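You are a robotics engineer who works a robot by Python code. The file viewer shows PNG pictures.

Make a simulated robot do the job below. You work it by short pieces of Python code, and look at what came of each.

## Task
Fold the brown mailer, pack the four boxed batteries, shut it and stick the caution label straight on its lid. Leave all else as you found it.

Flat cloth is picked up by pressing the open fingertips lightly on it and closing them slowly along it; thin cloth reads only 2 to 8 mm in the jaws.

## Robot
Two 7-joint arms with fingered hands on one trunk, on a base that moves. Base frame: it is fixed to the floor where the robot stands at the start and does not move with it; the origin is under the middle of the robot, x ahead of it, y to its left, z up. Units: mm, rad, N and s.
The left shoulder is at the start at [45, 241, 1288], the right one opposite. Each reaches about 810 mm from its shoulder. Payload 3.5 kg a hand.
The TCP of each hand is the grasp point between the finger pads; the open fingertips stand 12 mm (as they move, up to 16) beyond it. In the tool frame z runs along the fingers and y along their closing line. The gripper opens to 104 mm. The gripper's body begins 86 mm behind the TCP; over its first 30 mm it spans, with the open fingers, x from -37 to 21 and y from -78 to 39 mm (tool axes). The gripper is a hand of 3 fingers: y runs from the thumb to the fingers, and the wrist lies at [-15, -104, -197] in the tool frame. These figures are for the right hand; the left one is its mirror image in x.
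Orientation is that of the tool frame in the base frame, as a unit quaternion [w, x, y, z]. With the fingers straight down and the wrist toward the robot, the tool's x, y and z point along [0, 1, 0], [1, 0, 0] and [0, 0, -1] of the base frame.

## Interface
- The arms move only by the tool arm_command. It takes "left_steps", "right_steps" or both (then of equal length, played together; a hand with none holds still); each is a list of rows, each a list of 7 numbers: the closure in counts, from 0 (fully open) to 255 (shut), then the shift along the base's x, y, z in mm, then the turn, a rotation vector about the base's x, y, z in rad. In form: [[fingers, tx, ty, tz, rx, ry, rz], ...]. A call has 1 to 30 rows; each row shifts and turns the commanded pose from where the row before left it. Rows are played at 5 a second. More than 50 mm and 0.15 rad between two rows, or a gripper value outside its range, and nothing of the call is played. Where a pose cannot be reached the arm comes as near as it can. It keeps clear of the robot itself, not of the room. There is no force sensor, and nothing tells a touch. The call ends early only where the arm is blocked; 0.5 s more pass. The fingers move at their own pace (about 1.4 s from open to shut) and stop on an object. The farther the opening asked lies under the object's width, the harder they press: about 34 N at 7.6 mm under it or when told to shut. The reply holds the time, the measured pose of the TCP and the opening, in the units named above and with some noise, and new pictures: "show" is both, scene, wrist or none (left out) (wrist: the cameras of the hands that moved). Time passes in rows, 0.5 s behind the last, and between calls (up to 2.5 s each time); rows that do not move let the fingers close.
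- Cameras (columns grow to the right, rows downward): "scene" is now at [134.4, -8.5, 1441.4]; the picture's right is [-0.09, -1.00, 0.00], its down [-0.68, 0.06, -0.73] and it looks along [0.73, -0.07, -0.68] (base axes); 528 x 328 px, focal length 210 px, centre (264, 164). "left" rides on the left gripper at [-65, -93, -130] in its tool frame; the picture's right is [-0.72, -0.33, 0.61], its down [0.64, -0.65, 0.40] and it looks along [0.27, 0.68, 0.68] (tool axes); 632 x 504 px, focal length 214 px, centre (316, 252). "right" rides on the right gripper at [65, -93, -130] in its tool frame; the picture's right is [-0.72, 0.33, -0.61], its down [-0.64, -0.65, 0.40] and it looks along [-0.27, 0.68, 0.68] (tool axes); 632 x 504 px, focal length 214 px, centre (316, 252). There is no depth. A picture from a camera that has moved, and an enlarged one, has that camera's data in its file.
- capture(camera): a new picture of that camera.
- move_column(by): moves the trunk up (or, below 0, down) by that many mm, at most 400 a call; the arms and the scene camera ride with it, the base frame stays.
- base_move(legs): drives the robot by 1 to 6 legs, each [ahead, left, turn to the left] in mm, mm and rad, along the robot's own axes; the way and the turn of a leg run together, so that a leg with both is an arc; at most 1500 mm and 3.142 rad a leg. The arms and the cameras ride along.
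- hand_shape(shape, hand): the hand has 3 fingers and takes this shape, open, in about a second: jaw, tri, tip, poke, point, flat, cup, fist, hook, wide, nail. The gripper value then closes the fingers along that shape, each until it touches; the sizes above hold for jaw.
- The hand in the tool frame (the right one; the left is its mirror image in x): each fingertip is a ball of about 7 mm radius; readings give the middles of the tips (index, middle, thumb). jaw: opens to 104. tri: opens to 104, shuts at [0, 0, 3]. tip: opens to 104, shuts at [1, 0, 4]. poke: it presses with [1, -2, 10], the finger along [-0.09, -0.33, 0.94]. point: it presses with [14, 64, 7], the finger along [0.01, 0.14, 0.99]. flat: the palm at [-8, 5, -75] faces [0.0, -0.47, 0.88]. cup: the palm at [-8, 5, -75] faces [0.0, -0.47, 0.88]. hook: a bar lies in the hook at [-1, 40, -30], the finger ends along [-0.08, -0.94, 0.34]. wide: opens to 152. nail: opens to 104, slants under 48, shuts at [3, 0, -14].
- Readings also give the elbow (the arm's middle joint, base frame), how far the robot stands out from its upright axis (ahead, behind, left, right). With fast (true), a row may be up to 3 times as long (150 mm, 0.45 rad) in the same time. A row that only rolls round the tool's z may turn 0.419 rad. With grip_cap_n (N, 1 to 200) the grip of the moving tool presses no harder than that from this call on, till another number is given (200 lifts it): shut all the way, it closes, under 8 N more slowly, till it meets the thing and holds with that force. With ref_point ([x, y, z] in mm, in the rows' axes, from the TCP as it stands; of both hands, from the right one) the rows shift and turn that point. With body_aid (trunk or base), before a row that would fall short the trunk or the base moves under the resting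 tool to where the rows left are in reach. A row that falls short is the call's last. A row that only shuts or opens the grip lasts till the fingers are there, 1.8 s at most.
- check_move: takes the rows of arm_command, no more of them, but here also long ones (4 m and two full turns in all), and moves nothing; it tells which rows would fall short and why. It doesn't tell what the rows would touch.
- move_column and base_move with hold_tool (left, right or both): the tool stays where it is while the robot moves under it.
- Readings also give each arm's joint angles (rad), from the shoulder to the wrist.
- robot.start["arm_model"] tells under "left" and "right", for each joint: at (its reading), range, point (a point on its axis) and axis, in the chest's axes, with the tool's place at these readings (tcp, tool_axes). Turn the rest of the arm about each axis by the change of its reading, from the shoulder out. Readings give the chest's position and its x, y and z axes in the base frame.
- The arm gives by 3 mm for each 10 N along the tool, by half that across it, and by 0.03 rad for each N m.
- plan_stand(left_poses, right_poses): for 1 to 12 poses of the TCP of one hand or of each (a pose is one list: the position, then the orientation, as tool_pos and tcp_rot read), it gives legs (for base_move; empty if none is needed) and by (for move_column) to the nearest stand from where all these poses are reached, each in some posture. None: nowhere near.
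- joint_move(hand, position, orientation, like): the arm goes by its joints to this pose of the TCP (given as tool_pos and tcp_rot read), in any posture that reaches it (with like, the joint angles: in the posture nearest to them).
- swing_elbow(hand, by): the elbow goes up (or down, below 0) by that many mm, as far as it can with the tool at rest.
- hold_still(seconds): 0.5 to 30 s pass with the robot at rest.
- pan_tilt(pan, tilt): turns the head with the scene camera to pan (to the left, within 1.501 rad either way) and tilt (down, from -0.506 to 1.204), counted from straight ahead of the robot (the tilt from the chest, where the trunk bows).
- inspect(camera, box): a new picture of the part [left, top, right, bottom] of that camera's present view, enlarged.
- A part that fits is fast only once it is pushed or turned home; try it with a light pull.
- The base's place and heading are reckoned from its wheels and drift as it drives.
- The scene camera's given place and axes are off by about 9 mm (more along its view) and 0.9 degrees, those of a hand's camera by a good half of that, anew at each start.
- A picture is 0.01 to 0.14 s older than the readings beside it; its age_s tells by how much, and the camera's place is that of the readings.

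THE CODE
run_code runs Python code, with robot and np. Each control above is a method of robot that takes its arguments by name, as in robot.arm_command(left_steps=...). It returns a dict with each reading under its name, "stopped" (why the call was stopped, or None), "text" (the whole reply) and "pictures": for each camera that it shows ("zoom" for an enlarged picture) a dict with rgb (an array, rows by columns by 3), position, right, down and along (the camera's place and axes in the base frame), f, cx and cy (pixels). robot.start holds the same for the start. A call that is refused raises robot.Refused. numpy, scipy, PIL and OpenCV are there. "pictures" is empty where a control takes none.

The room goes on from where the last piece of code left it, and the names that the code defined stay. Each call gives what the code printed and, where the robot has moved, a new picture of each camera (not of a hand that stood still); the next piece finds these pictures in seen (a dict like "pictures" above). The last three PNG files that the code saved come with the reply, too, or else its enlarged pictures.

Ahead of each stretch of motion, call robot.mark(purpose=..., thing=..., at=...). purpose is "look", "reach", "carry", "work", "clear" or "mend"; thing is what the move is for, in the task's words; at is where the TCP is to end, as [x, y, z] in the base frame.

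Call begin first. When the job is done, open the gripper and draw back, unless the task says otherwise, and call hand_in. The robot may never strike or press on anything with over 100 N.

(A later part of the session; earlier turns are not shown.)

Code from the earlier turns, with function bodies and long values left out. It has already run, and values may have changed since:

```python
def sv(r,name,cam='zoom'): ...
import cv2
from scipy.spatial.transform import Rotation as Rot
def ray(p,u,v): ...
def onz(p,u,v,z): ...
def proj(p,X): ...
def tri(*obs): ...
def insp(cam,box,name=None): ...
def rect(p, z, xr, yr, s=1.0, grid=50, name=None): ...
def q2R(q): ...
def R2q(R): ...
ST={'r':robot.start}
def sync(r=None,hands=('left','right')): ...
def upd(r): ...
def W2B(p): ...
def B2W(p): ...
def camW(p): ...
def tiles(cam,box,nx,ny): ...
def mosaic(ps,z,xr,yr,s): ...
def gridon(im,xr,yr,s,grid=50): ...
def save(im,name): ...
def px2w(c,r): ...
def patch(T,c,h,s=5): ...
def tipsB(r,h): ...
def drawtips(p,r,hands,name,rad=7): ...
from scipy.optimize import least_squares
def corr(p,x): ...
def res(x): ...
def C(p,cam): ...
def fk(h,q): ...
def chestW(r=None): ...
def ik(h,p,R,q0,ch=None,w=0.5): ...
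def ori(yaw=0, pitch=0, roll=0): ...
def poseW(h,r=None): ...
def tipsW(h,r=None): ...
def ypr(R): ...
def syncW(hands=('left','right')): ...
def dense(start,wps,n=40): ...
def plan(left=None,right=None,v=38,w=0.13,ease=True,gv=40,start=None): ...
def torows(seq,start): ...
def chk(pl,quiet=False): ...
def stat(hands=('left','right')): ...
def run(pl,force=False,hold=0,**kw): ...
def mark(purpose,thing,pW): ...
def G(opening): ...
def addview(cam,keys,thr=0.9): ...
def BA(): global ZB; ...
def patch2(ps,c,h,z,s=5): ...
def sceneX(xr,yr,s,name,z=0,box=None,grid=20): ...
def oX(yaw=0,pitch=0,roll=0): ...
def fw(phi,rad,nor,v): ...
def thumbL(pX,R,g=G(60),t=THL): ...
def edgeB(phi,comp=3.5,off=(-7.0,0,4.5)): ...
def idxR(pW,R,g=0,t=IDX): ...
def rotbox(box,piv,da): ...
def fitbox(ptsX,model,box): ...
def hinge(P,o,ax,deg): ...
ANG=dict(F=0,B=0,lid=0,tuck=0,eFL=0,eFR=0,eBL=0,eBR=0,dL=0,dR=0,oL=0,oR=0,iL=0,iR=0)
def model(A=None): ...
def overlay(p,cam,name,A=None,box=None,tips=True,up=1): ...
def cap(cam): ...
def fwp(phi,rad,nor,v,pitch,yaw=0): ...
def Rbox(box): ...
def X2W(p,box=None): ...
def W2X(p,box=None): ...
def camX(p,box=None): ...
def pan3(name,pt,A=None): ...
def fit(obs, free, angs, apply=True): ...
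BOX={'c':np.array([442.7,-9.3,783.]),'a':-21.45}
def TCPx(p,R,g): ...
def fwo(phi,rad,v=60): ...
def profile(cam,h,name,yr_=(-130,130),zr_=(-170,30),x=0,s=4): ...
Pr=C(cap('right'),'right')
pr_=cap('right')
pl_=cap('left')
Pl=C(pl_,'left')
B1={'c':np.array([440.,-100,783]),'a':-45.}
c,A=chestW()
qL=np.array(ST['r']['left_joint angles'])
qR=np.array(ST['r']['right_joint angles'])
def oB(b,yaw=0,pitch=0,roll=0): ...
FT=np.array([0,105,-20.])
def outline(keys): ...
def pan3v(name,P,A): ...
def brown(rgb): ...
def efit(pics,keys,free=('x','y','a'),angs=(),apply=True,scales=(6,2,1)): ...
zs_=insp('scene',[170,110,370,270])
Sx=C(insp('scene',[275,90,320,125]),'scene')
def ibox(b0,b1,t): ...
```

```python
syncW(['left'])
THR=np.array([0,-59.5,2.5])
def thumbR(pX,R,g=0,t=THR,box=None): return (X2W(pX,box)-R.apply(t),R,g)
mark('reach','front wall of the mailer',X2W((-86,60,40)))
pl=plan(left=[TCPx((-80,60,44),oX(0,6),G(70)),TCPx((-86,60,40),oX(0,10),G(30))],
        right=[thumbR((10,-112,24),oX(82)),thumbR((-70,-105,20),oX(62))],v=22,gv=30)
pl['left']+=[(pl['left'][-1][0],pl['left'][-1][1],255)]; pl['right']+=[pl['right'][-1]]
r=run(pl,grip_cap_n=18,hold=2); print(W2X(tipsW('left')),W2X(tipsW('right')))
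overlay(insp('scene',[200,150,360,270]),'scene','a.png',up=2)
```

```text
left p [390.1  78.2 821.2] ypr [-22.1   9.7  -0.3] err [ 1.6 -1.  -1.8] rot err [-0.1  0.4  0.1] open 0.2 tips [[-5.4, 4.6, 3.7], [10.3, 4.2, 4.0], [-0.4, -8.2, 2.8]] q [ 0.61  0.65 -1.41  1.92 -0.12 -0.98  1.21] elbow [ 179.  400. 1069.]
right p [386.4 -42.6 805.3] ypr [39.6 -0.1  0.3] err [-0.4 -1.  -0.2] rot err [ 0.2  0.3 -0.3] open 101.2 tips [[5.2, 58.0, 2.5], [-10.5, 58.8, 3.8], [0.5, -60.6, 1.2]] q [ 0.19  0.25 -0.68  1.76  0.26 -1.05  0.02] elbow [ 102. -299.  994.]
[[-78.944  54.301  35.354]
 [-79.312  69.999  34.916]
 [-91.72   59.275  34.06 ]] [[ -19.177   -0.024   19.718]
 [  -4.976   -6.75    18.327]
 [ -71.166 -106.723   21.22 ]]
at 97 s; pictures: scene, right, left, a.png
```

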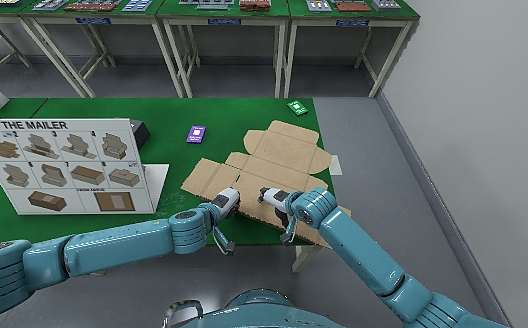

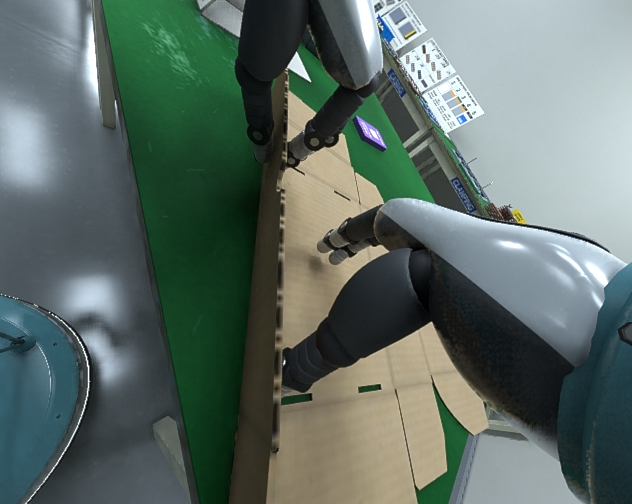

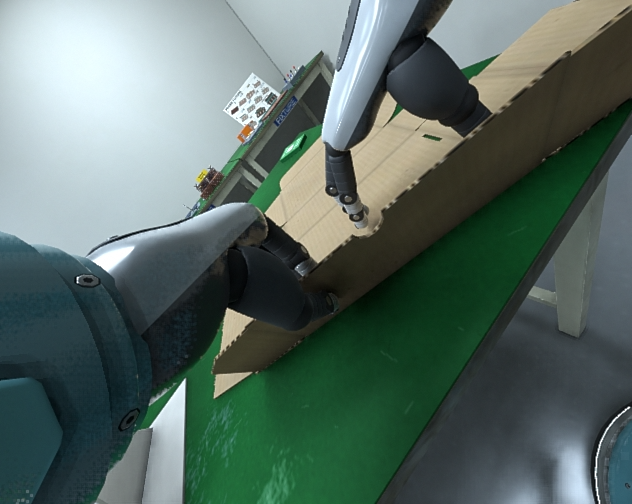

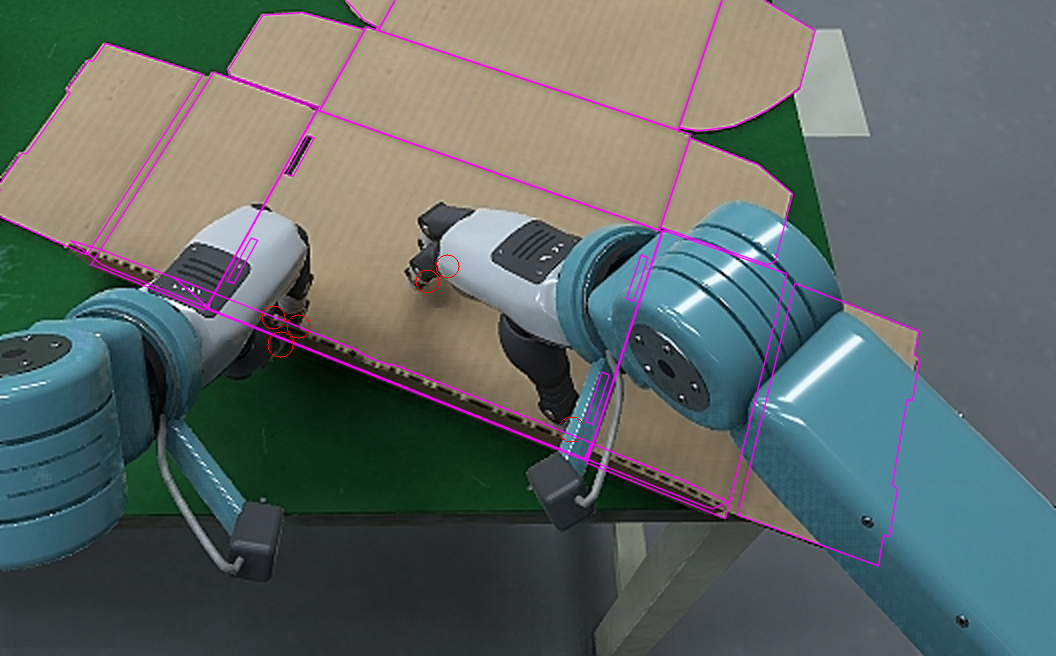

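```python
B0=dict(BOX); ts=np.linspace(0,1,6)[1:]
Lw=[(X2W((-86,60,41.5),ibox(B0,B1,t)),oB(ibox(B0,B1,t),0,10),255) for t in ts]
Rw=[thumbR((-72.5,-105,20),oB(ibox(B0,B1,t),62+10*t),box=ibox(B0,B1,t)) for t in ts]
mark('carry','brown mailer: shift its back wall over the bench edge',Lw[-1][0])
r=run(plan(left=Lw,right=Rw,v=14))
BOX.update(c=B1['c'].copy(),a=B1['a'])
zs_=insp('scene',[190,120,390,280]); efit([C(zs_,'scene')],['iL','iR','eBL','eBR','dL','dR','tuck'],scales=(15,6,2,1)); overlay(zs_,'scene','a.png',up=2)
```

```text
left p [423.4   2.4 823.2] ypr [-44.9   9.8   0.2] err [ 1.8 -0.8 -1.3] rot err [ 0.3 -0.   0.1] open 0.2 tips [[-5.4, 4.6, 3.7], [10.3, 4.2, 4.0], [-0.4, -8.2, 2.8]] q [ 0.86  0.49 -1.56  1.67  0.22 -0.65  0.86] elbow [ 239.  355. 1088.]
right p [366.9 -96.  804.7] ypr [26.9 -0.2  0.3] err [-0.6 -0.  -0.8] rot err [ 0.1  0.3 -0.1] open 95.9 tips [[5.2, 58.0, 2.5], [-10.5, 58.8, 3.8], [-0.2, -59.7, 1.3]] q [ 0.02  0.3  -0.57  1.92  0.13 -1.07  0.18] elbow [  53. -317.  992.]
inl 0.64 {'c': array([439.894, -97.549, 783.   ]), 'a': -44.22153886245507, 'rx': 0, 'ry': 0} {}
at 100 s; pictures: scene, right, left, a.png
```

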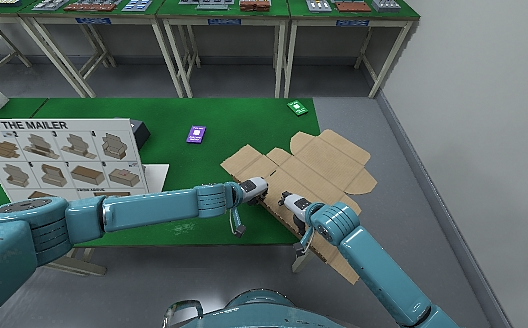

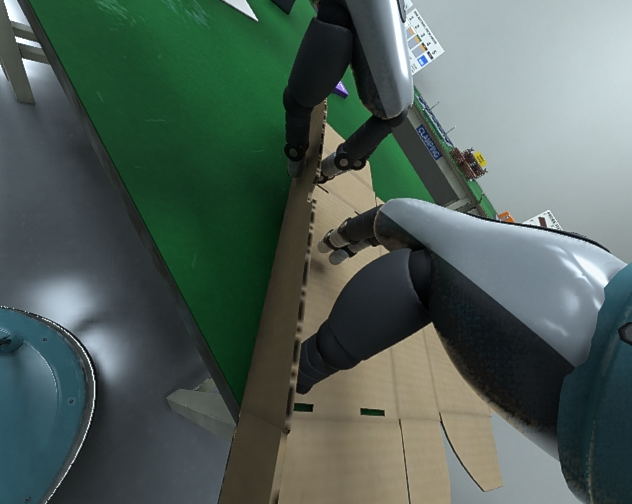

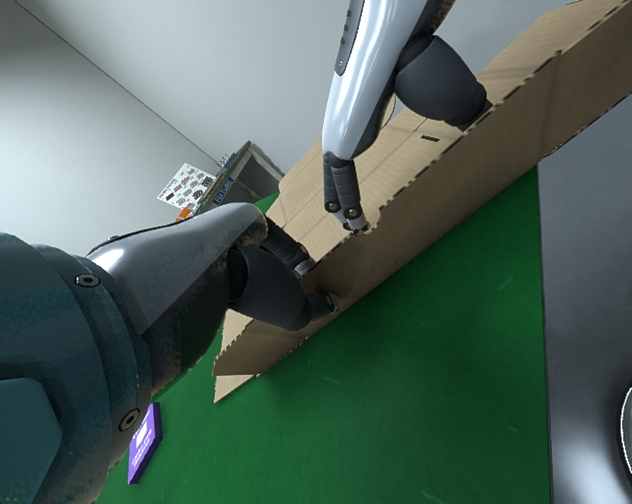

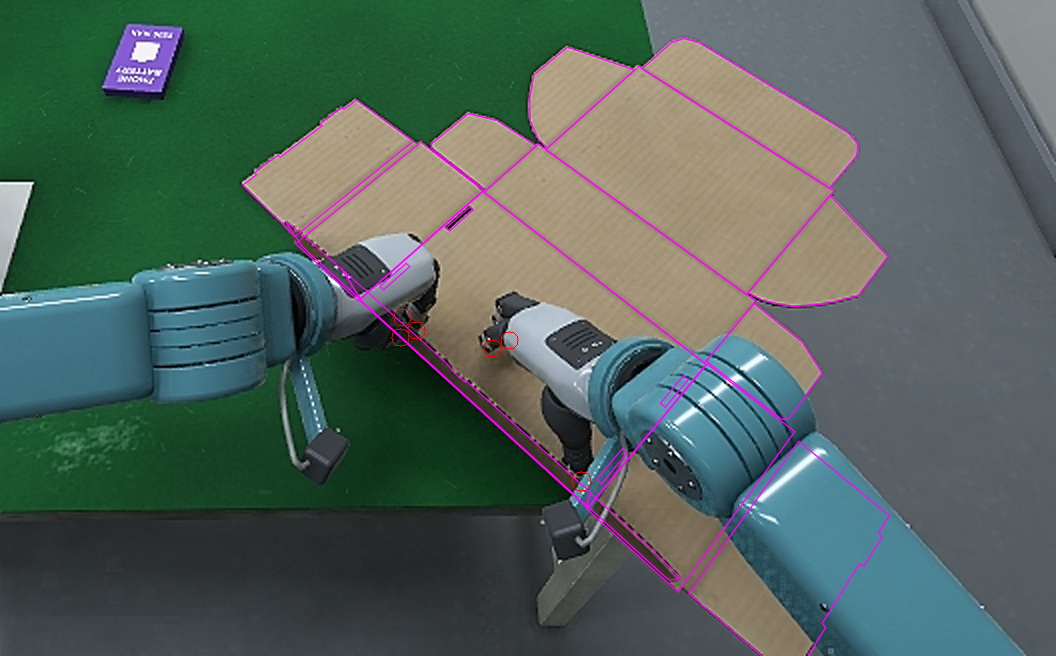

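```python
syncW()
RF=oX(90,28); stage=X2W((150,-235,62))-RF.apply(FT)
mark('reach','back wall of the mailer',stage)
pl=plan(left=[TCPx((-84,60,41),oX(0,8),G(40)),TCPx((-80,45,34),oX(0,3),0),TCPx((-77,22,20),oX(0,0),0)],
        right=[TCPx((-15,-100,55),oX(78,3),0),TCPx((85,-255,60),oX(88,15),0),(stage,RF,0)],v=40,gv=60)
r=run(pl,grip_cap_n=200)
r=upd(robot.hand_shape(shape='flat',hand='right')); stat(['right']); print(W2X(tipsW('right')))
overlay(insp('scene',[230,140,430,300]),'scene','a.png',up=2)
```

```text
left p [399.  -26.2 804. ] ypr [-44.3  -0.1  -0.1] err [-1.1  1.9  1. ] rot err [-0.   0.1 -0. ] open 97.7 tips [[-5.6, 55.9, 3.8], [11.5, 58.8, 3.0], [0.3, -59.0, 1.8]] q [ 0.91  0.33 -1.63  1.57  0.38 -0.81  0.83] elbow [ 259.  309. 1093.]
right p [ 324.5 -431.2  778. ] ypr [45.5 28.4  0.1] err [-0.9 -0.9 -0. ] rot err [ 0.3 -0.2 -0.3] open 95.9 tips [[5.2, 58.0, 2.5], [-10.5, 58.8, 3.8], [-0.2, -59.7, 1.3]] q [-0.16  0.76  0.04  1.01  2.28 -1.11 -2.03] elbow [  20. -449. 1068.]
right p [ 324.5 -431.5  777.9] ypr [45.5 28.1  0.3] err [-0.9 -1.2 -0.1] rot err [ 0.2  0.1 -0.3] open 0.1 tips [[11.1, 94.2, -21.8], [-10.6, 101.9, -15.3], [48.9, 53.1, -46.9]] q [-0.17  0.76  0.04  1.02  2.28 -1.1  -2.03] elbow [  19. -448. 1071.]
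[[ 139.678 -246.901   58.53 ]
 [ 161.412 -237.146   56.321]
 [ 101.674 -294.807   61.5  ]]
at 107 s; pictures: scene, right, left, a.png
```

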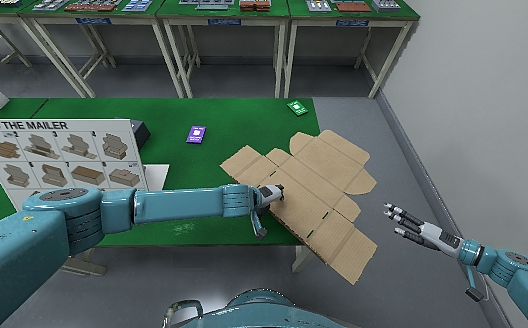

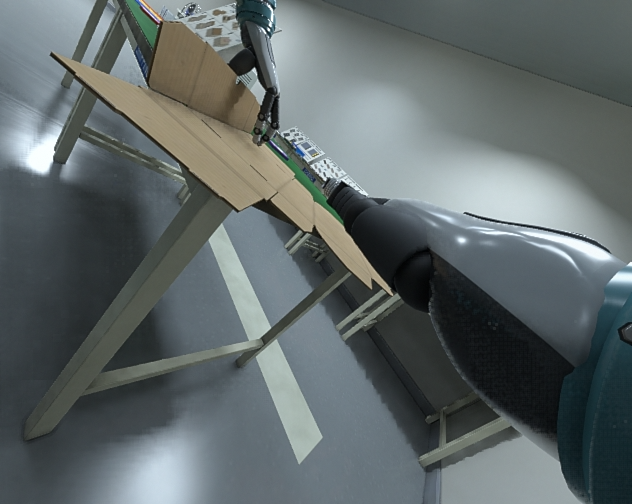

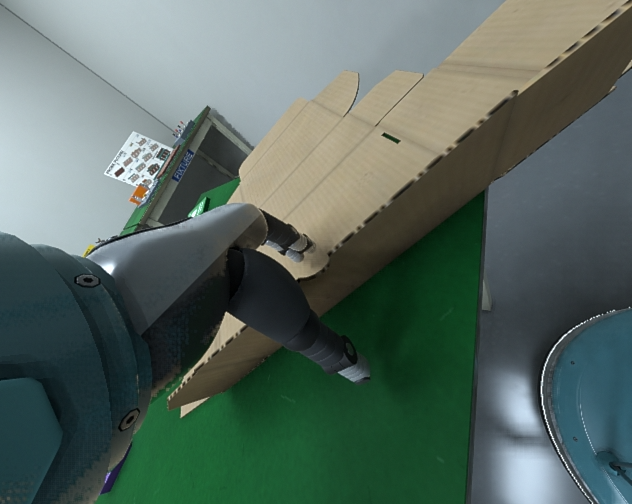

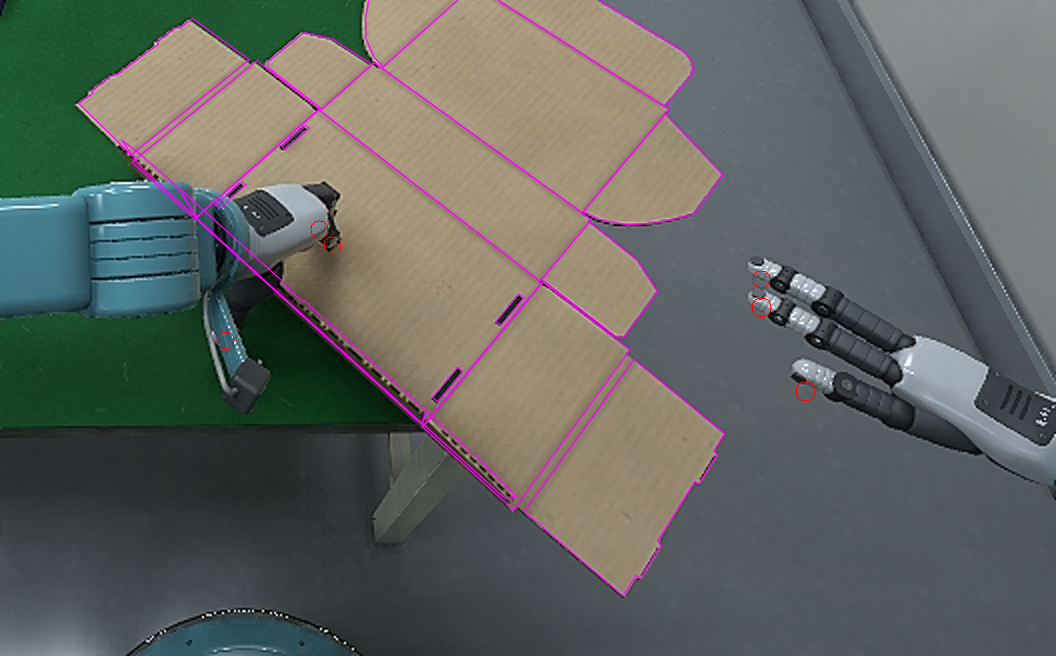

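```python
rr=robot.capture(camera='right'); print(rr['text'][:600])
r=upd(robot.hold_still(seconds=0.5)); stat(['right'])
za=insp('scene',[385,190,480,260]); overlay(za,'scene','a.png',up=2)
zb=insp('right',[300,150,450,290]); overlay(zb,'right','b.png',up=1.5)
```

```text
taken
right p [ 324.6 -431.5  777.9] ypr [45.5 28.1  0.3] err [-0.8 -1.2 -0.1] rot err [ 0.2  0.1 -0.3] open 0.1 tips [[12.0, 96.3, -24.4], [-10.5, 105.5, -18.2], [40.2, 57.6, -46.7]] q [-0.16  0.76  0.04  1.01  2.28 -1.1  -2.03] elbow [  19. -448. 1071.]
at 112 s; pictures: scene, a.png, b.png
```

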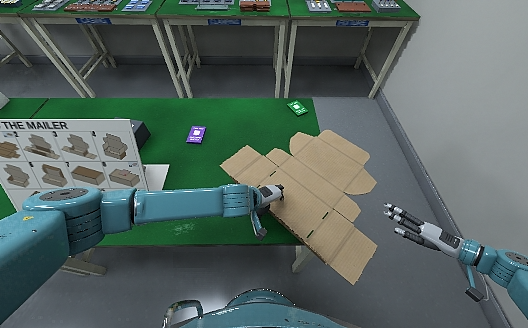

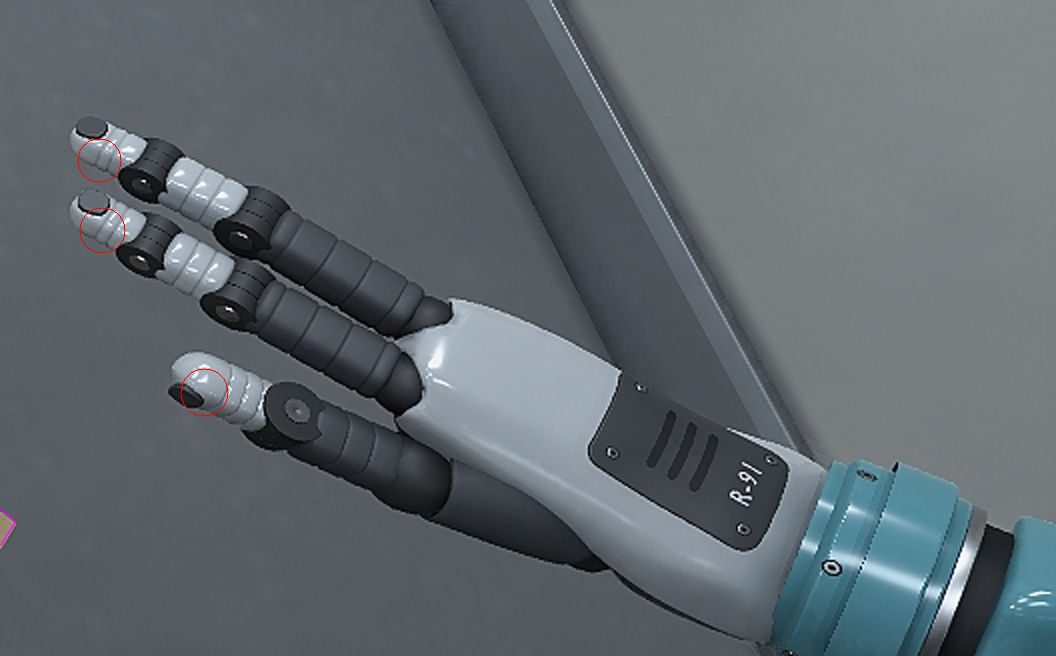

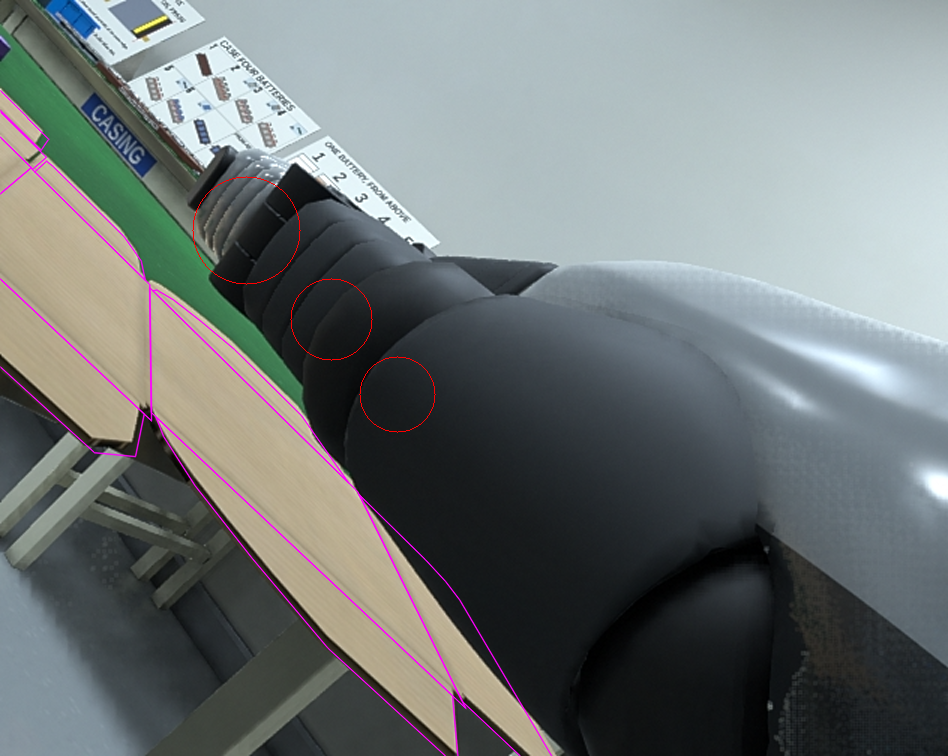

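```python
FP0=np.array([0,102,-22.])
def flatR(rho,tilt=0,yaw=0):
    # fingers along +v of the box, rolled by rho (0 palm down, 180 palm up); tilt>0: fingertips lower than the wrist
    return Rbox(BOX)*Rot.from_euler('z',yaw,degrees=True)*Rot.from_euler('x',-tilt,degrees=True)*Rot.from_euler('y',rho,degrees=True)*ori(90,28)
def flatP(pX,rho,tilt=0,yaw=0):
    R=flatR(rho,tilt,yaw); return (X2W(pX)-R.apply(FP0),R,0)
def bw(phi,rad,nor,v):
    f=np.radians(phi); return np.array([77.5+rad*np.cos(f)+nor*np.sin(f),v,-1+rad*np.sin(f)-nor*np.cos(f)])
print(flatR(90).apply([1,0,0]))
c,A=chestW(); qR=np.array(ST['r']['right_joint angles'])
path=[flatP((150,-240,50),30),flatP((148,-240,35),70),flatP((145,-235,15),110),flatP((142,-230,-5),150),flatP((138,-215,-16),180),flatP(bw(0,60,15,-102),180)]+[flatP(bw(f,57,9,-97),180-f) for f in (30,60,90,120,140)]
for dz in (0,-60,-100,-140):
    q=qR; print(dz)
    for p,R,_ in path:
        q,e,pts=ik('right',p,R,q,(c+[0,0,dz],A)); print(p.round(0),round(e,1),q.round(2),pts[3].round(0),pts[5].round(0))
# table's right edge in the box frame
for u in (120,128,137,150): print(u,(-252.5-BOX['c'][1]-u*np.sin(np.radians(BOX['a'])))/np.cos(np.radians(BOX['a'])))
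```

```text
[0. 0. 1.]
0
[ 300. -408.  775.] 0.0 [ 0.13  0.73 -0.14  0.59  2.23 -1.45 -1.7 ] [  84. -441. 1063.] [ 226. -593.  876.]
[ 278. -386.  795.] 25.8 [ 0.36  0.68 -0.46  0.2   2.39 -1.74 -1.27] [ 135. -422. 1063.] [ 222. -588.  855.]
[ 279. -380.  821.] 54.9 [ 0.3   0.64 -0.47  0.2   2.57 -1.86 -0.64] [ 122. -412. 1050.] [ 197. -569.  831.]
[ 302. -395.  836.] 67.3 [ 0.21  0.55 -0.19  0.2   2.62 -1.91  0.1 ] [ 104. -395. 1034.] [ 163. -536.  799.]
[ 333. -405.  834.] 57.4 [ 0.19  0.46 -0.01  0.2   2.65 -1.84  0.65] [ 100. -376. 1023.] [ 156. -500.  778.]
[ 412. -324.  834.] 50.2 [ 0.33  0.34 -0.12  0.2   2.66 -1.68  0.6 ] [ 141. -339. 1019.] [ 234. -429.  771.]
[ 387. -292.  861.] 38.3 [ 0.39  0.39 -0.2   0.2   2.53 -1.78  0.1 ] [ 156. -350. 1029.] [ 262. -450.  790.]
[ 356. -263.  861.] 17.9 [ 0.44  0.41 -0.27  0.2   2.37 -1.8  -0.41] [ 168. -356. 1037.] [ 285. -462.  806.]
[ 330. -238.  839.] 0.0 [ 0.25  0.48 -0.24  0.63  2.27 -1.57 -0.73] [ 115. -375. 1026.] [ 291. -457.  824.]
[ 316. -223.  802.] 0.0 [ 0.01  0.52 -0.15  1.06  2.12 -1.26 -1.02] [  53. -387. 1022.] [ 270. -436.  852.]
[ 314. -222.  774.] 0.0 [-0.1   0.5  -0.1   1.23  2.   -1.08 -1.25] [  24. -383. 1020.] [ 251. -418.  860.]
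-60
[ 300. -408.  775.] 0.0 [-0.15  0.9  -0.07  1.06  2.39 -1.28 -1.51] [  28. -476. 1036.] [ 226. -593.  876.]
[ 278. -386.  795.] 0.0 [ 0.23  0.76 -0.26  0.49  2.35 -1.76 -1.08] [ 103. -445. 1011.] [ 237. -604.  824.]
[ 279. -380.  821.] 20.9 [ 0.35  0.67 -0.45  0.2   2.57 -1.99 -0.57] [ 132. -419.  999.] [ 217. -582.  788.]
[ 302. -395.  836.] 30.5 [ 0.26  0.6  -0.42  0.21  2.86 -2.01  0.13] [ 115. -402.  981.] [ 186. -549.  754.]
[ 333. -405.  834.] 20.5 [ 0.24  0.51 -0.22  0.2   2.86 -1.94  0.67] [ 112. -385.  970.] [ 179. -517.  732.]
[ 412. -324.  834.] 14.0 [ 0.39  0.38 -0.3   0.2   2.84 -1.78  0.61] [ 155. -345.  967.] [ 260. -441.  726.]
[ 387. -292.  861.] 2.4 [ 0.46  0.42 -0.37  0.2   2.7  -1.87  0.13] [ 171. -355.  978.] [ 291. -459.  748.]
[ 356. -263.  861.] 0.0 [ 0.22  0.55 -0.31  0.77  2.58 -1.6  -0.19] [ 106. -394.  973.] [ 300. -466.  785.]
[ 330. -238.  839.] 0.0 [ 0.04  0.63 -0.23  1.13  2.4  -1.37 -0.52] [  62. -415.  979.] [ 291. -457.  824.]
[ 316. -223.  802.] 0.0 [-0.12  0.65 -0.15  1.4   2.19 -1.12 -0.84] [  24. -422.  984.] [ 270. -436.  852.]
[ 314. -222.  774.] 0.0 [-0.21  0.63 -0.1   1.53  2.04 -0.96 -1.06] [   0. -418.  984.] [ 251. -418.  860.]
-100
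[ 300. -408.  775.] 0.0 [-0.29  0.99  0.01  1.25  2.47 -1.2  -1.43] [   9. -495. 1024.] [ 226. -593.  876.]
[ 278. -386.  795.] 0.0 [ 0.    0.9  -0.21  0.88  2.52 -1.6  -0.95] [  56. -474.  993.] [ 237. -604.  824.]
[ 279. -380.  821.] 0.0 [ 0.28  0.71 -0.32  0.38  2.56 -1.99 -0.46] [ 115. -433.  964.] [ 231. -591.  764.]
[ 302. -395.  836.] 7.1 [ 0.23  0.64 -0.36  0.34  2.86 -2.01  0.19] [ 106. -415.  947.] [ 203. -559.  728.]
[ 333. -405.  834.] 0.0 [ 0.12  0.56 -0.12  0.47  2.86 -1.86  0.74] [  82. -399.  932.] [ 194. -527.  709.]
[ 412. -324.  834.] 0.0 [ 0.2   0.44 -0.17  0.64  2.81 -1.6   0.72] [ 104. -365.  918.] [ 272. -446.  709.]
[ 387. -292.  861.] 0.0 [ 0.16  0.5  -0.14  0.83  2.65 -1.59  0.35] [  92. -383.  924.] [ 293. -459.  745.]
[ 356. -263.  861.] 0.0 [ 0.07  0.56 -0.09  1.07  2.47 -1.51 -0.01] [  70. -400.  931.] [ 300. -466.  785.]
[ 330. -238.  839.] 0.0 [-0.05  0.6  -0.03  1.34  2.27 -1.36 -0.34] [  39. -411.  936.] [ 291. -457.  824.]
[ 316. -223.  802.] 0.0 [-0.19  0.6   0.04  1.57  2.04 -1.18 -0.65] [   5. -412.  939.] [ 270. -436.  852.]
[ 314. -222.  774.] 0.0 [-0.27  0.57  0.07  1.7   1.87 -1.04 -0.87] [ -17. -406.  940.] [ 251. -418.  860.]
-140
[ 300. -408.  775.] 0.0 [-0.45  1.07  0.14  1.4   2.52 -1.15 -1.36] [  -5. -508. 1011.] [ 226. -593.  876.]
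[ 278. -386.  795.] 0.0 [-0.15  1.   -0.12  1.11  2.61 -1.51 -0.87] [  32. -494.  979.] [ 237. -604.  824.]
[ 279. -380.  821.] 0.0 [ 0.01  0.87 -0.27  0.85  2.76 -1.77 -0.34] [  57. -467.  946.] [ 231. -591.  764.]
[ 302. -395.  836.] 0.0 [-0.01  0.72 -0.15  0.77  2.86 -1.82  0.32] [  52. -437.  916.] [ 208. -562.  720.]
[ 333. -405.  834.] 0.0 [-0.12  0.59  0.06  0.93  2.86 -1.64  0.86] [  21. -411.  897.] [ 194. -527.  709.]
[ 412. -324.  834.] 0.0 [ 0.03  0.46 -0.04  1.01  2.77 -1.41  0.84] [  59. -376.  876.] [ 272. -446.  709.]
[ 387. -292.  861.] 0.0 [ 0.03  0.51 -0.01  1.12  2.61 -1.46  0.49] [  60. -389.  883.] [ 293. -459.  745.]
[ 356. -263.  861.] 0.0 [-0.01  0.55  0.04  1.29  2.42 -1.45  0.15] [  48. -402.  890.] [ 300. -466.  785.]
[ 330. -238.  839.] 0.0 [-0.11  0.58  0.1   1.51  2.2  -1.36 -0.18] [  25. -409.  895.] [ 291. -457.  824.]
[ 316. -223.  802.] 0.0 [-0.22  0.57  0.15  1.72  1.96 -1.22 -0.49] [  -5. -408.  898.] [ 270. -436.  852.]
[ 314. -222.  774.] 0.0 [-0.3   0.54  0.17  1.84  1.79 -1.11 -0.71] [ -26. -401.  898.] [ 251. -418.  860.]
120 -99.43340922593809
128 -91.64789561884463
137 -82.88919281086447
150 -70.23773319933757
at 112 s; pictures: none, as the robot has not moved
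```

```python
mark('reach','back wall of the mailer',flatP(bw(0,65.5,16,-108),180,-4)[0])
r=upd(robot.move_column(by=-140,hold_tool='both')); print(r['chest position'],r['chest axes'],r['stands out'],r['robot x, y, heading']); stat()
syncW()
Rw=[flatP((150,-240,45),45),flatP((148,-236,22),100),flatP((146,-230,-8),150,-2),flatP((144,-212,-20),180,-4),flatP(bw(0,65.5,17,-109),180,-4)]
Lw=[TCPx((-77,22,14),oX(0,0),0),TCPx((-77,22,5),oX(0,0),0)]
pl=plan(left=Lw,right=Rw,v=36,w=0.145); print(len(pl['left'])); chk(pl)
```

```text
[225.3, -559.5, 1148.4] [[0.9596, 0.2186, -0.1772], [-0.2221, 0.975, 0.0], [0.1728, 0.0394, 0.9842]] [471.0, 240.0, 393.0, 628.0] [166.7, -571.7, 0.224]
left p [399.6 -27.5 804.4] ypr [-44.3   0.1   0.1] err [-0.5  0.5  1.4] rot err [ 0.  -0.1 -0. ] open 97.7 tips [[-5.6, 55.9, 3.8], [11.5, 58.8, 3.0], [0.3, -59.0, 1.8]] q [ 1.18  0.42 -1.52  2.07  0.53 -1.23  0.91] elbow [325. 337. 991.]
right p [ 324.7 -430.7  779. ] ypr [45.7 28.2  0.1] err [-0.6 -0.4  1. ] rot err [ 0.3 -0.1 -0.1] open 0.1 tips [[12.0, 96.3, -24.4], [-10.5, 105.5, -18.2], [40.2, 57.6, -46.7]] q [-0.72  0.94  0.52  1.68  2.42 -0.92 -1.75] elbow [ -35. -493. 1024.]
26
check: every row is in reach
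left fingertips at the last pose, as now bent (base frame): [[607.0, -544.0, 783.0], [619.0, -531.0, 784.0], [512.0, -478.0, 785.0]]
right fingertips at the last pose, as now bent (base frame): [[689.0, -747.0, 765.0], [675.0, -726.0, 766.0], [690.0, -800.0, 760.0]]
at 117 s; pictures: scene
```

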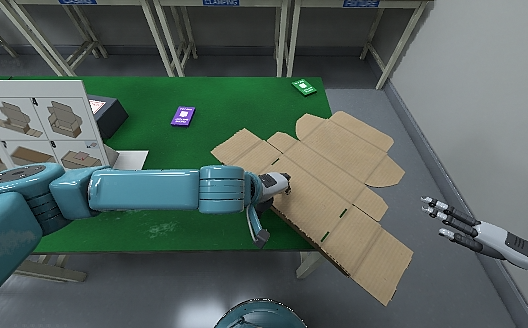

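```python
r=run(pl); print(W2X(tipsW('left')),W2X(tipsW('right')))
zs_=insp('scene',[200,100,430,310]); efit([C(zs_,'scene')],['iL','iR','oR','eBL','eBR','dL','dR','tuck'],apply=False); overlay(zs_,'scene','a.png',up=2)
overlay(cap('right'),'right','b.png',up=1.5)
```

```text
left p [399.9 -28.7 792.7] ypr [-44.3   1.2  -0.2] err [-0.1 -0.6  4.7] rot err [-1.  -0.8 -0. ] open 102.3 tips [[-6.3, 56.9, 3.4], [12.4, 58.5, 3.9], [0.3, -59.0, 1.8]] q [ 1.15  0.43 -1.53  2.06  0.48 -1.19  0.91] elbow [318. 339. 987.]
right p [ 406.9 -335.7  825.5] ypr [-134.5 -155.8    0.1] err [-0.7  0.1 -1.1] rot err [-0.2  0.  -0.3] open 0.1 tips [[12.0, 96.3, -24.4], [-10.0, 106.5, -18.7], [40.2, 57.6, -46.7]] q [ 0.09  0.3   0.3   0.98  2.51 -1.62  0.95] elbow [  84. -337.  859.]
[[ -19.739   15.146    7.534]
 [ -18.113   33.843    7.016]
 [-135.641   21.842    6.639]] [[ 154.943 -115.872  -19.189]
 [ 132.994 -104.131  -18.224]
 [ 182.949 -160.441  -23.603]]
inl 0.55 {'c': array([438.559, -98.46 , 783.   ]), 'a': -43.74039303834061, 'rx': 0, 'ry': 0} {}
at 125 s; pictures: scene, right, left, a.png, b.png
```

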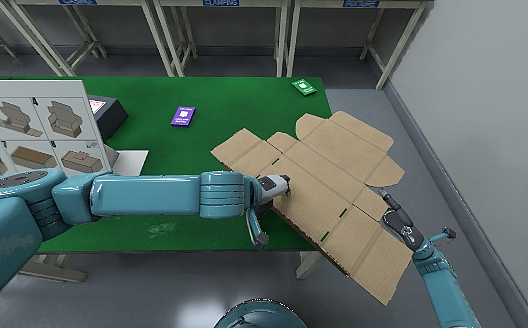

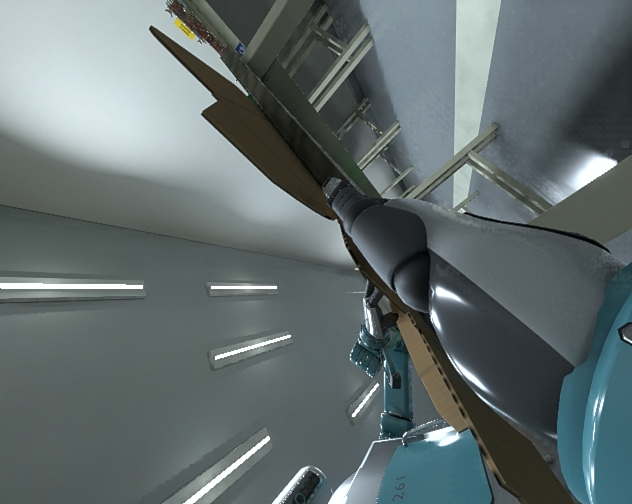

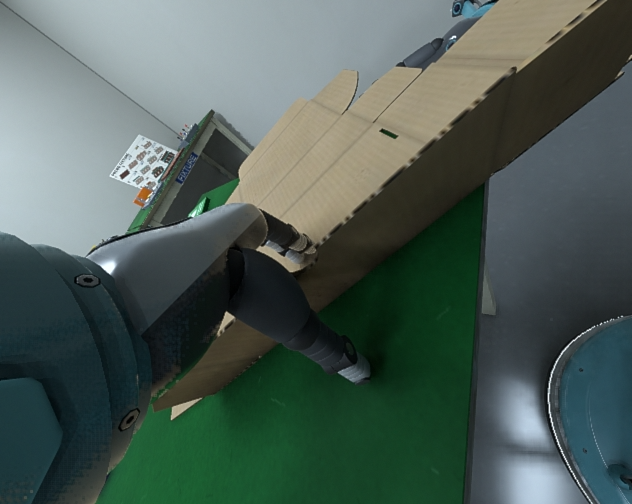

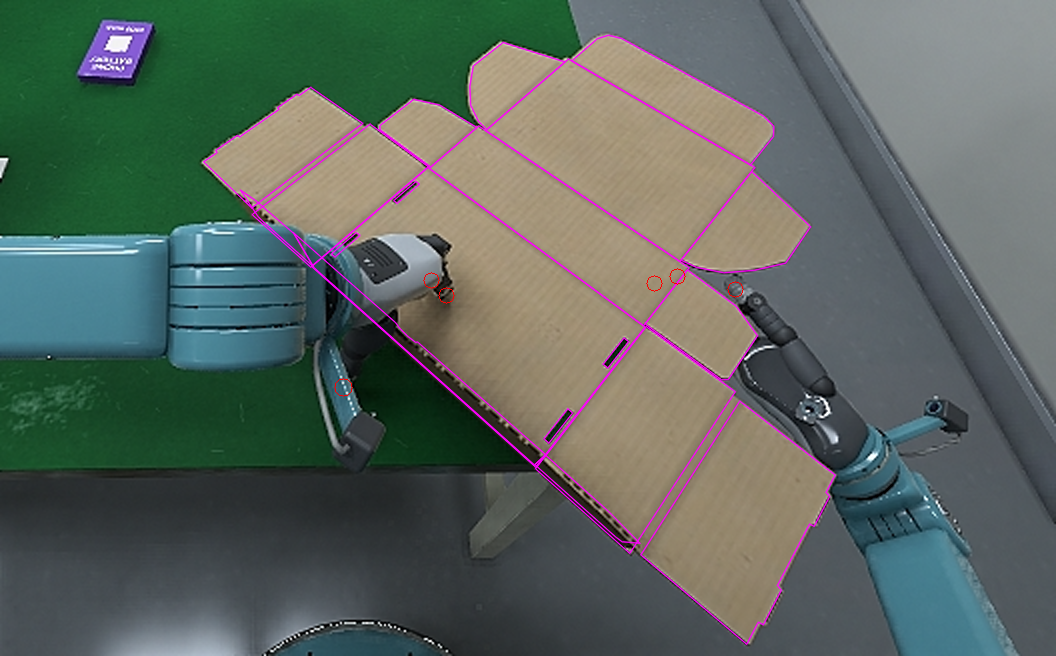

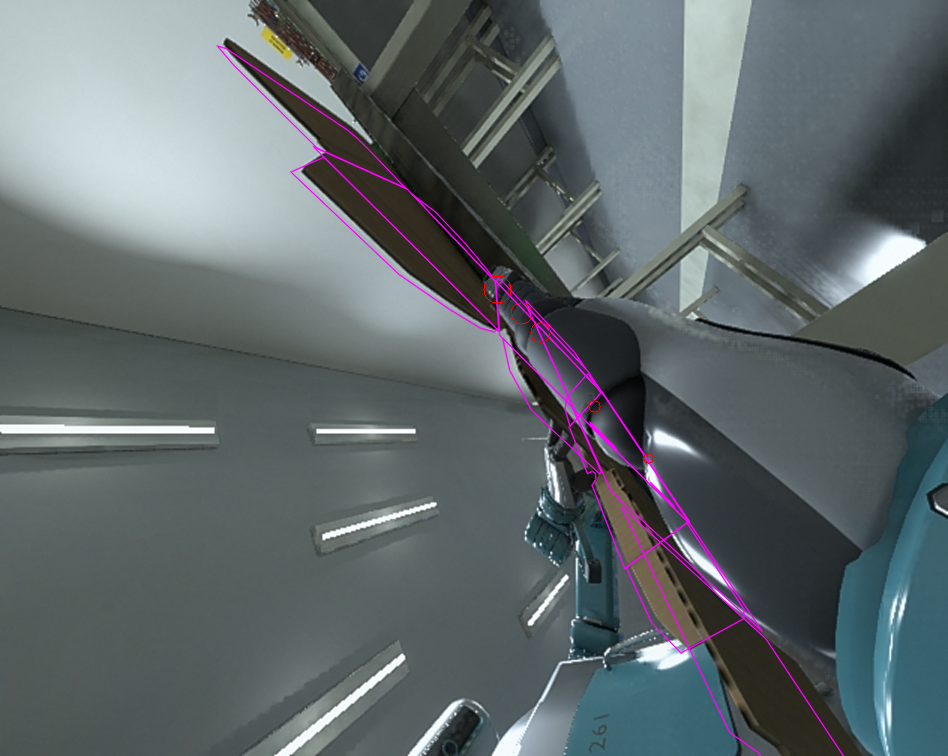

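```python
BOX.update(c=np.array([439.2,-98,783.]),a=-44.0)
Rw=[flatP(bw(f,rad,nor,v),180-f,t) for f,rad,nor,v,t in ((5,65,10,-108,-4),(22,63,9,-104,-3),(42,59,9,-96,-2),(65,57,9,-92,-1),(90,56,9,-92,0),(105,56,9,-92,0))]
mark('work','back wall of the mailer: fold up',Rw[-1][0])
r=run(plan(right=Rw,v=20,w=0.13)); stat(['left'])
ANG['B']=103
zs_=insp('scene',[200,100,430,310]); overlay(zs_,'scene','a.png',up=2); overlay(cap('left'),'left','b.png',up=1.5)
```

```text
right p [ 324.2 -226.4  821.8] ypr [45.7 27.9 74.6] err [-0.5 -0.2  0.8] rot err [-0.3 -0.3 -0.2] open 95.9 tips [[11.0, 96.5, -25.5], [-11.0, 105.3, -18.6], [40.2, 57.6, -46.7]] q [-0.11  0.32  0.4   1.73  1.86 -1.55 -0.24] elbow [  25. -349.  865.]
left p [400.4 -28.7 792.6] ypr [-44.3   1.4  -0.1] err [ 0.4 -0.6  4.6] rot err [-1.  -0.9 -0. ] open 102.9 tips [[-6.3, 56.9, 3.4], [10.4, 60.1, 4.5], [0.3, -59.0, 1.8]] q [ 1.15  0.43 -1.53  2.06  0.48 -1.19  0.91] elbow [318. 339. 987.]
at 129 s; pictures: scene, right, a.png, b.png
```

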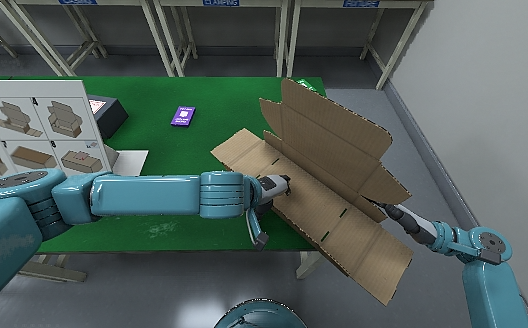

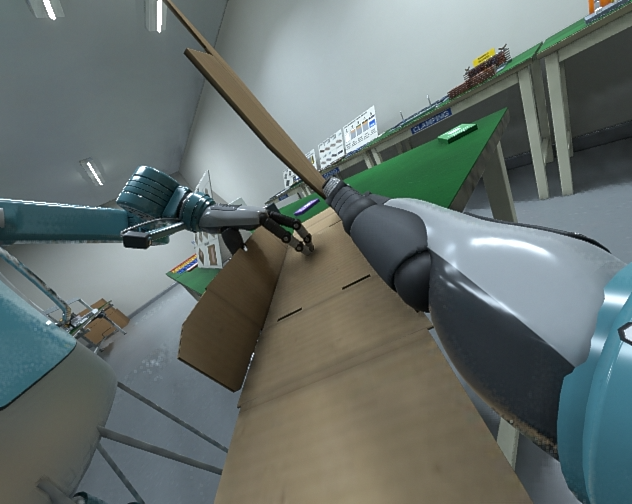

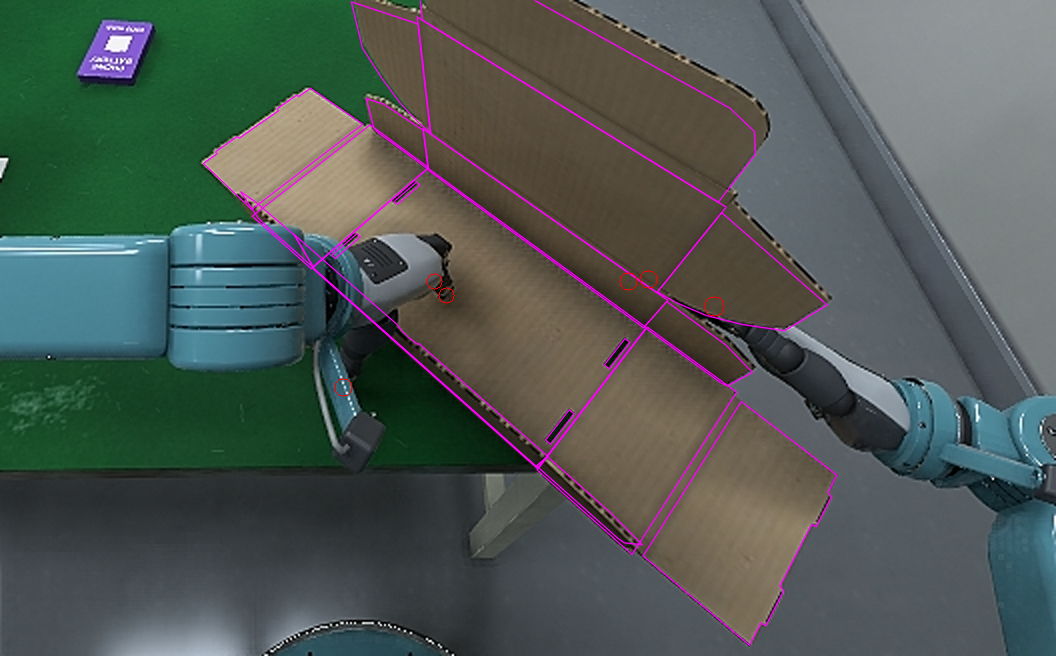

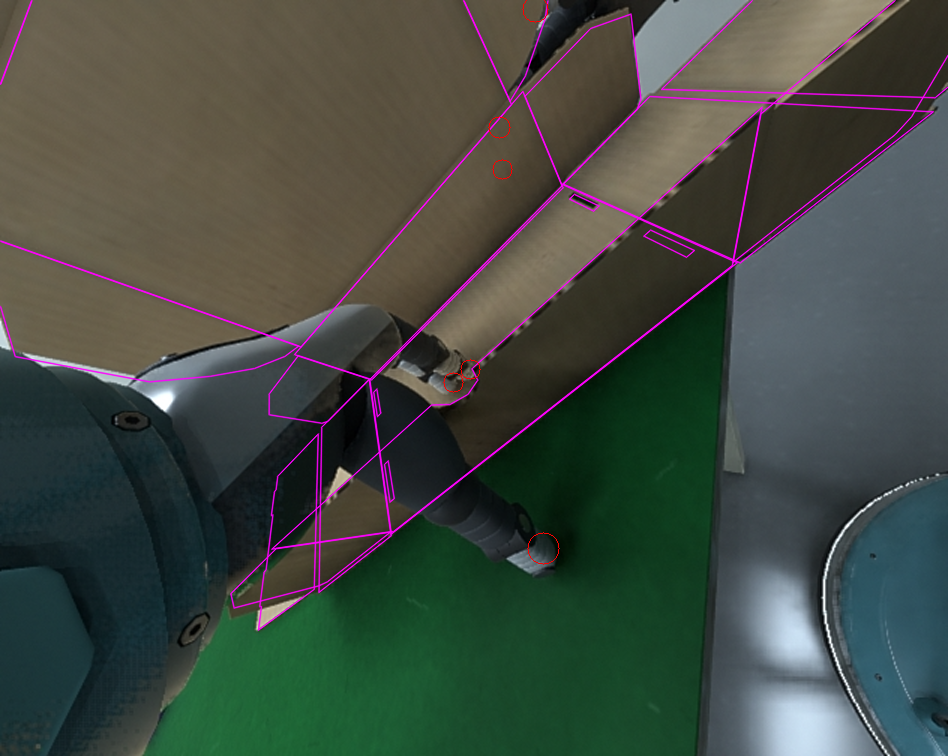

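```python
Rw=[flatP(bw(f,rad,nor,v),180-f,t) for f,rad,nor,v,t in ((120,56,9,-92,1),(133,56,9,-92,3),(144,56,9,-92,4))]
mark('work','back wall of the mailer: crease it right over',Rw[-1][0])
r=run(plan(right=Rw,v=14,w=0.11),hold=1); stat(['left'])
ANG['B']=140
overlay(cap('right'),'right','a.png',up=1.5)
Rw=[flatP(bw(f,rad,nor,v),rho,t) for f,rad,nor,v,rho,t in ((125,56,9,-92,55,2),(100,55,9,-94,78,0),(80,52,10,-105,90,0),(62,48,12,-150,95,0))]
mark('clear','back wall of the mailer',Rw[-1][0])
r=run(plan(right=Rw,v=24,w=0.14))
ANG['B']=77
zs_=insp('scene',[200,60,430,310]); overlay(zs_,'scene','b.png',up=2); overlay(cap('right'),'right','c.png',up=1.5)
```

```text
right p [ 317.2 -223.   775.8] ypr [43.3 23.7 35.6] err [ 1.3 -0.3  2.4] rot err [ 0.1 -0.6 -0.1] open 0.3 tips [[11.3, 96.9, -26.2], [-10.4, 105.7, -20.5], [39.5, 57.3, -47.7]] q [-0.25  0.28  0.41  2.01  1.53 -1.38 -0.67] elbow [ -16. -336.  872.]
left p [400.6 -28.6 792.9] ypr [-44.3   1.4  -0.1] err [ 0.5 -0.5  4.9] rot err [-1.  -0.9 -0. ] open 102.8 tips [[-6.3, 56.9, 3.4], [10.4, 60.1, 4.5], [0.3, -59.0, 1.8]] q [ 1.15  0.42 -1.53  2.06  0.48 -1.19  0.91] elbow [314. 336. 987.]
right p [ 310.1 -293.   825.6] ypr [-135.3 -153.2   85.1] err [-0.9  0.5  1. ] rot err [-0.  -0.2 -0.1] open 96.2 tips [[11.8, 96.1, -24.3], [-11.3, 106.5, -19.8], [39.7, 56.0, -47.4]] q [-0.07  0.41  0.45  1.41  2.06 -1.73 -0.11] elbow [  40. -374.  880.]
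at 134 s; pictures: scene, right, a.png, b.png, c.png
```

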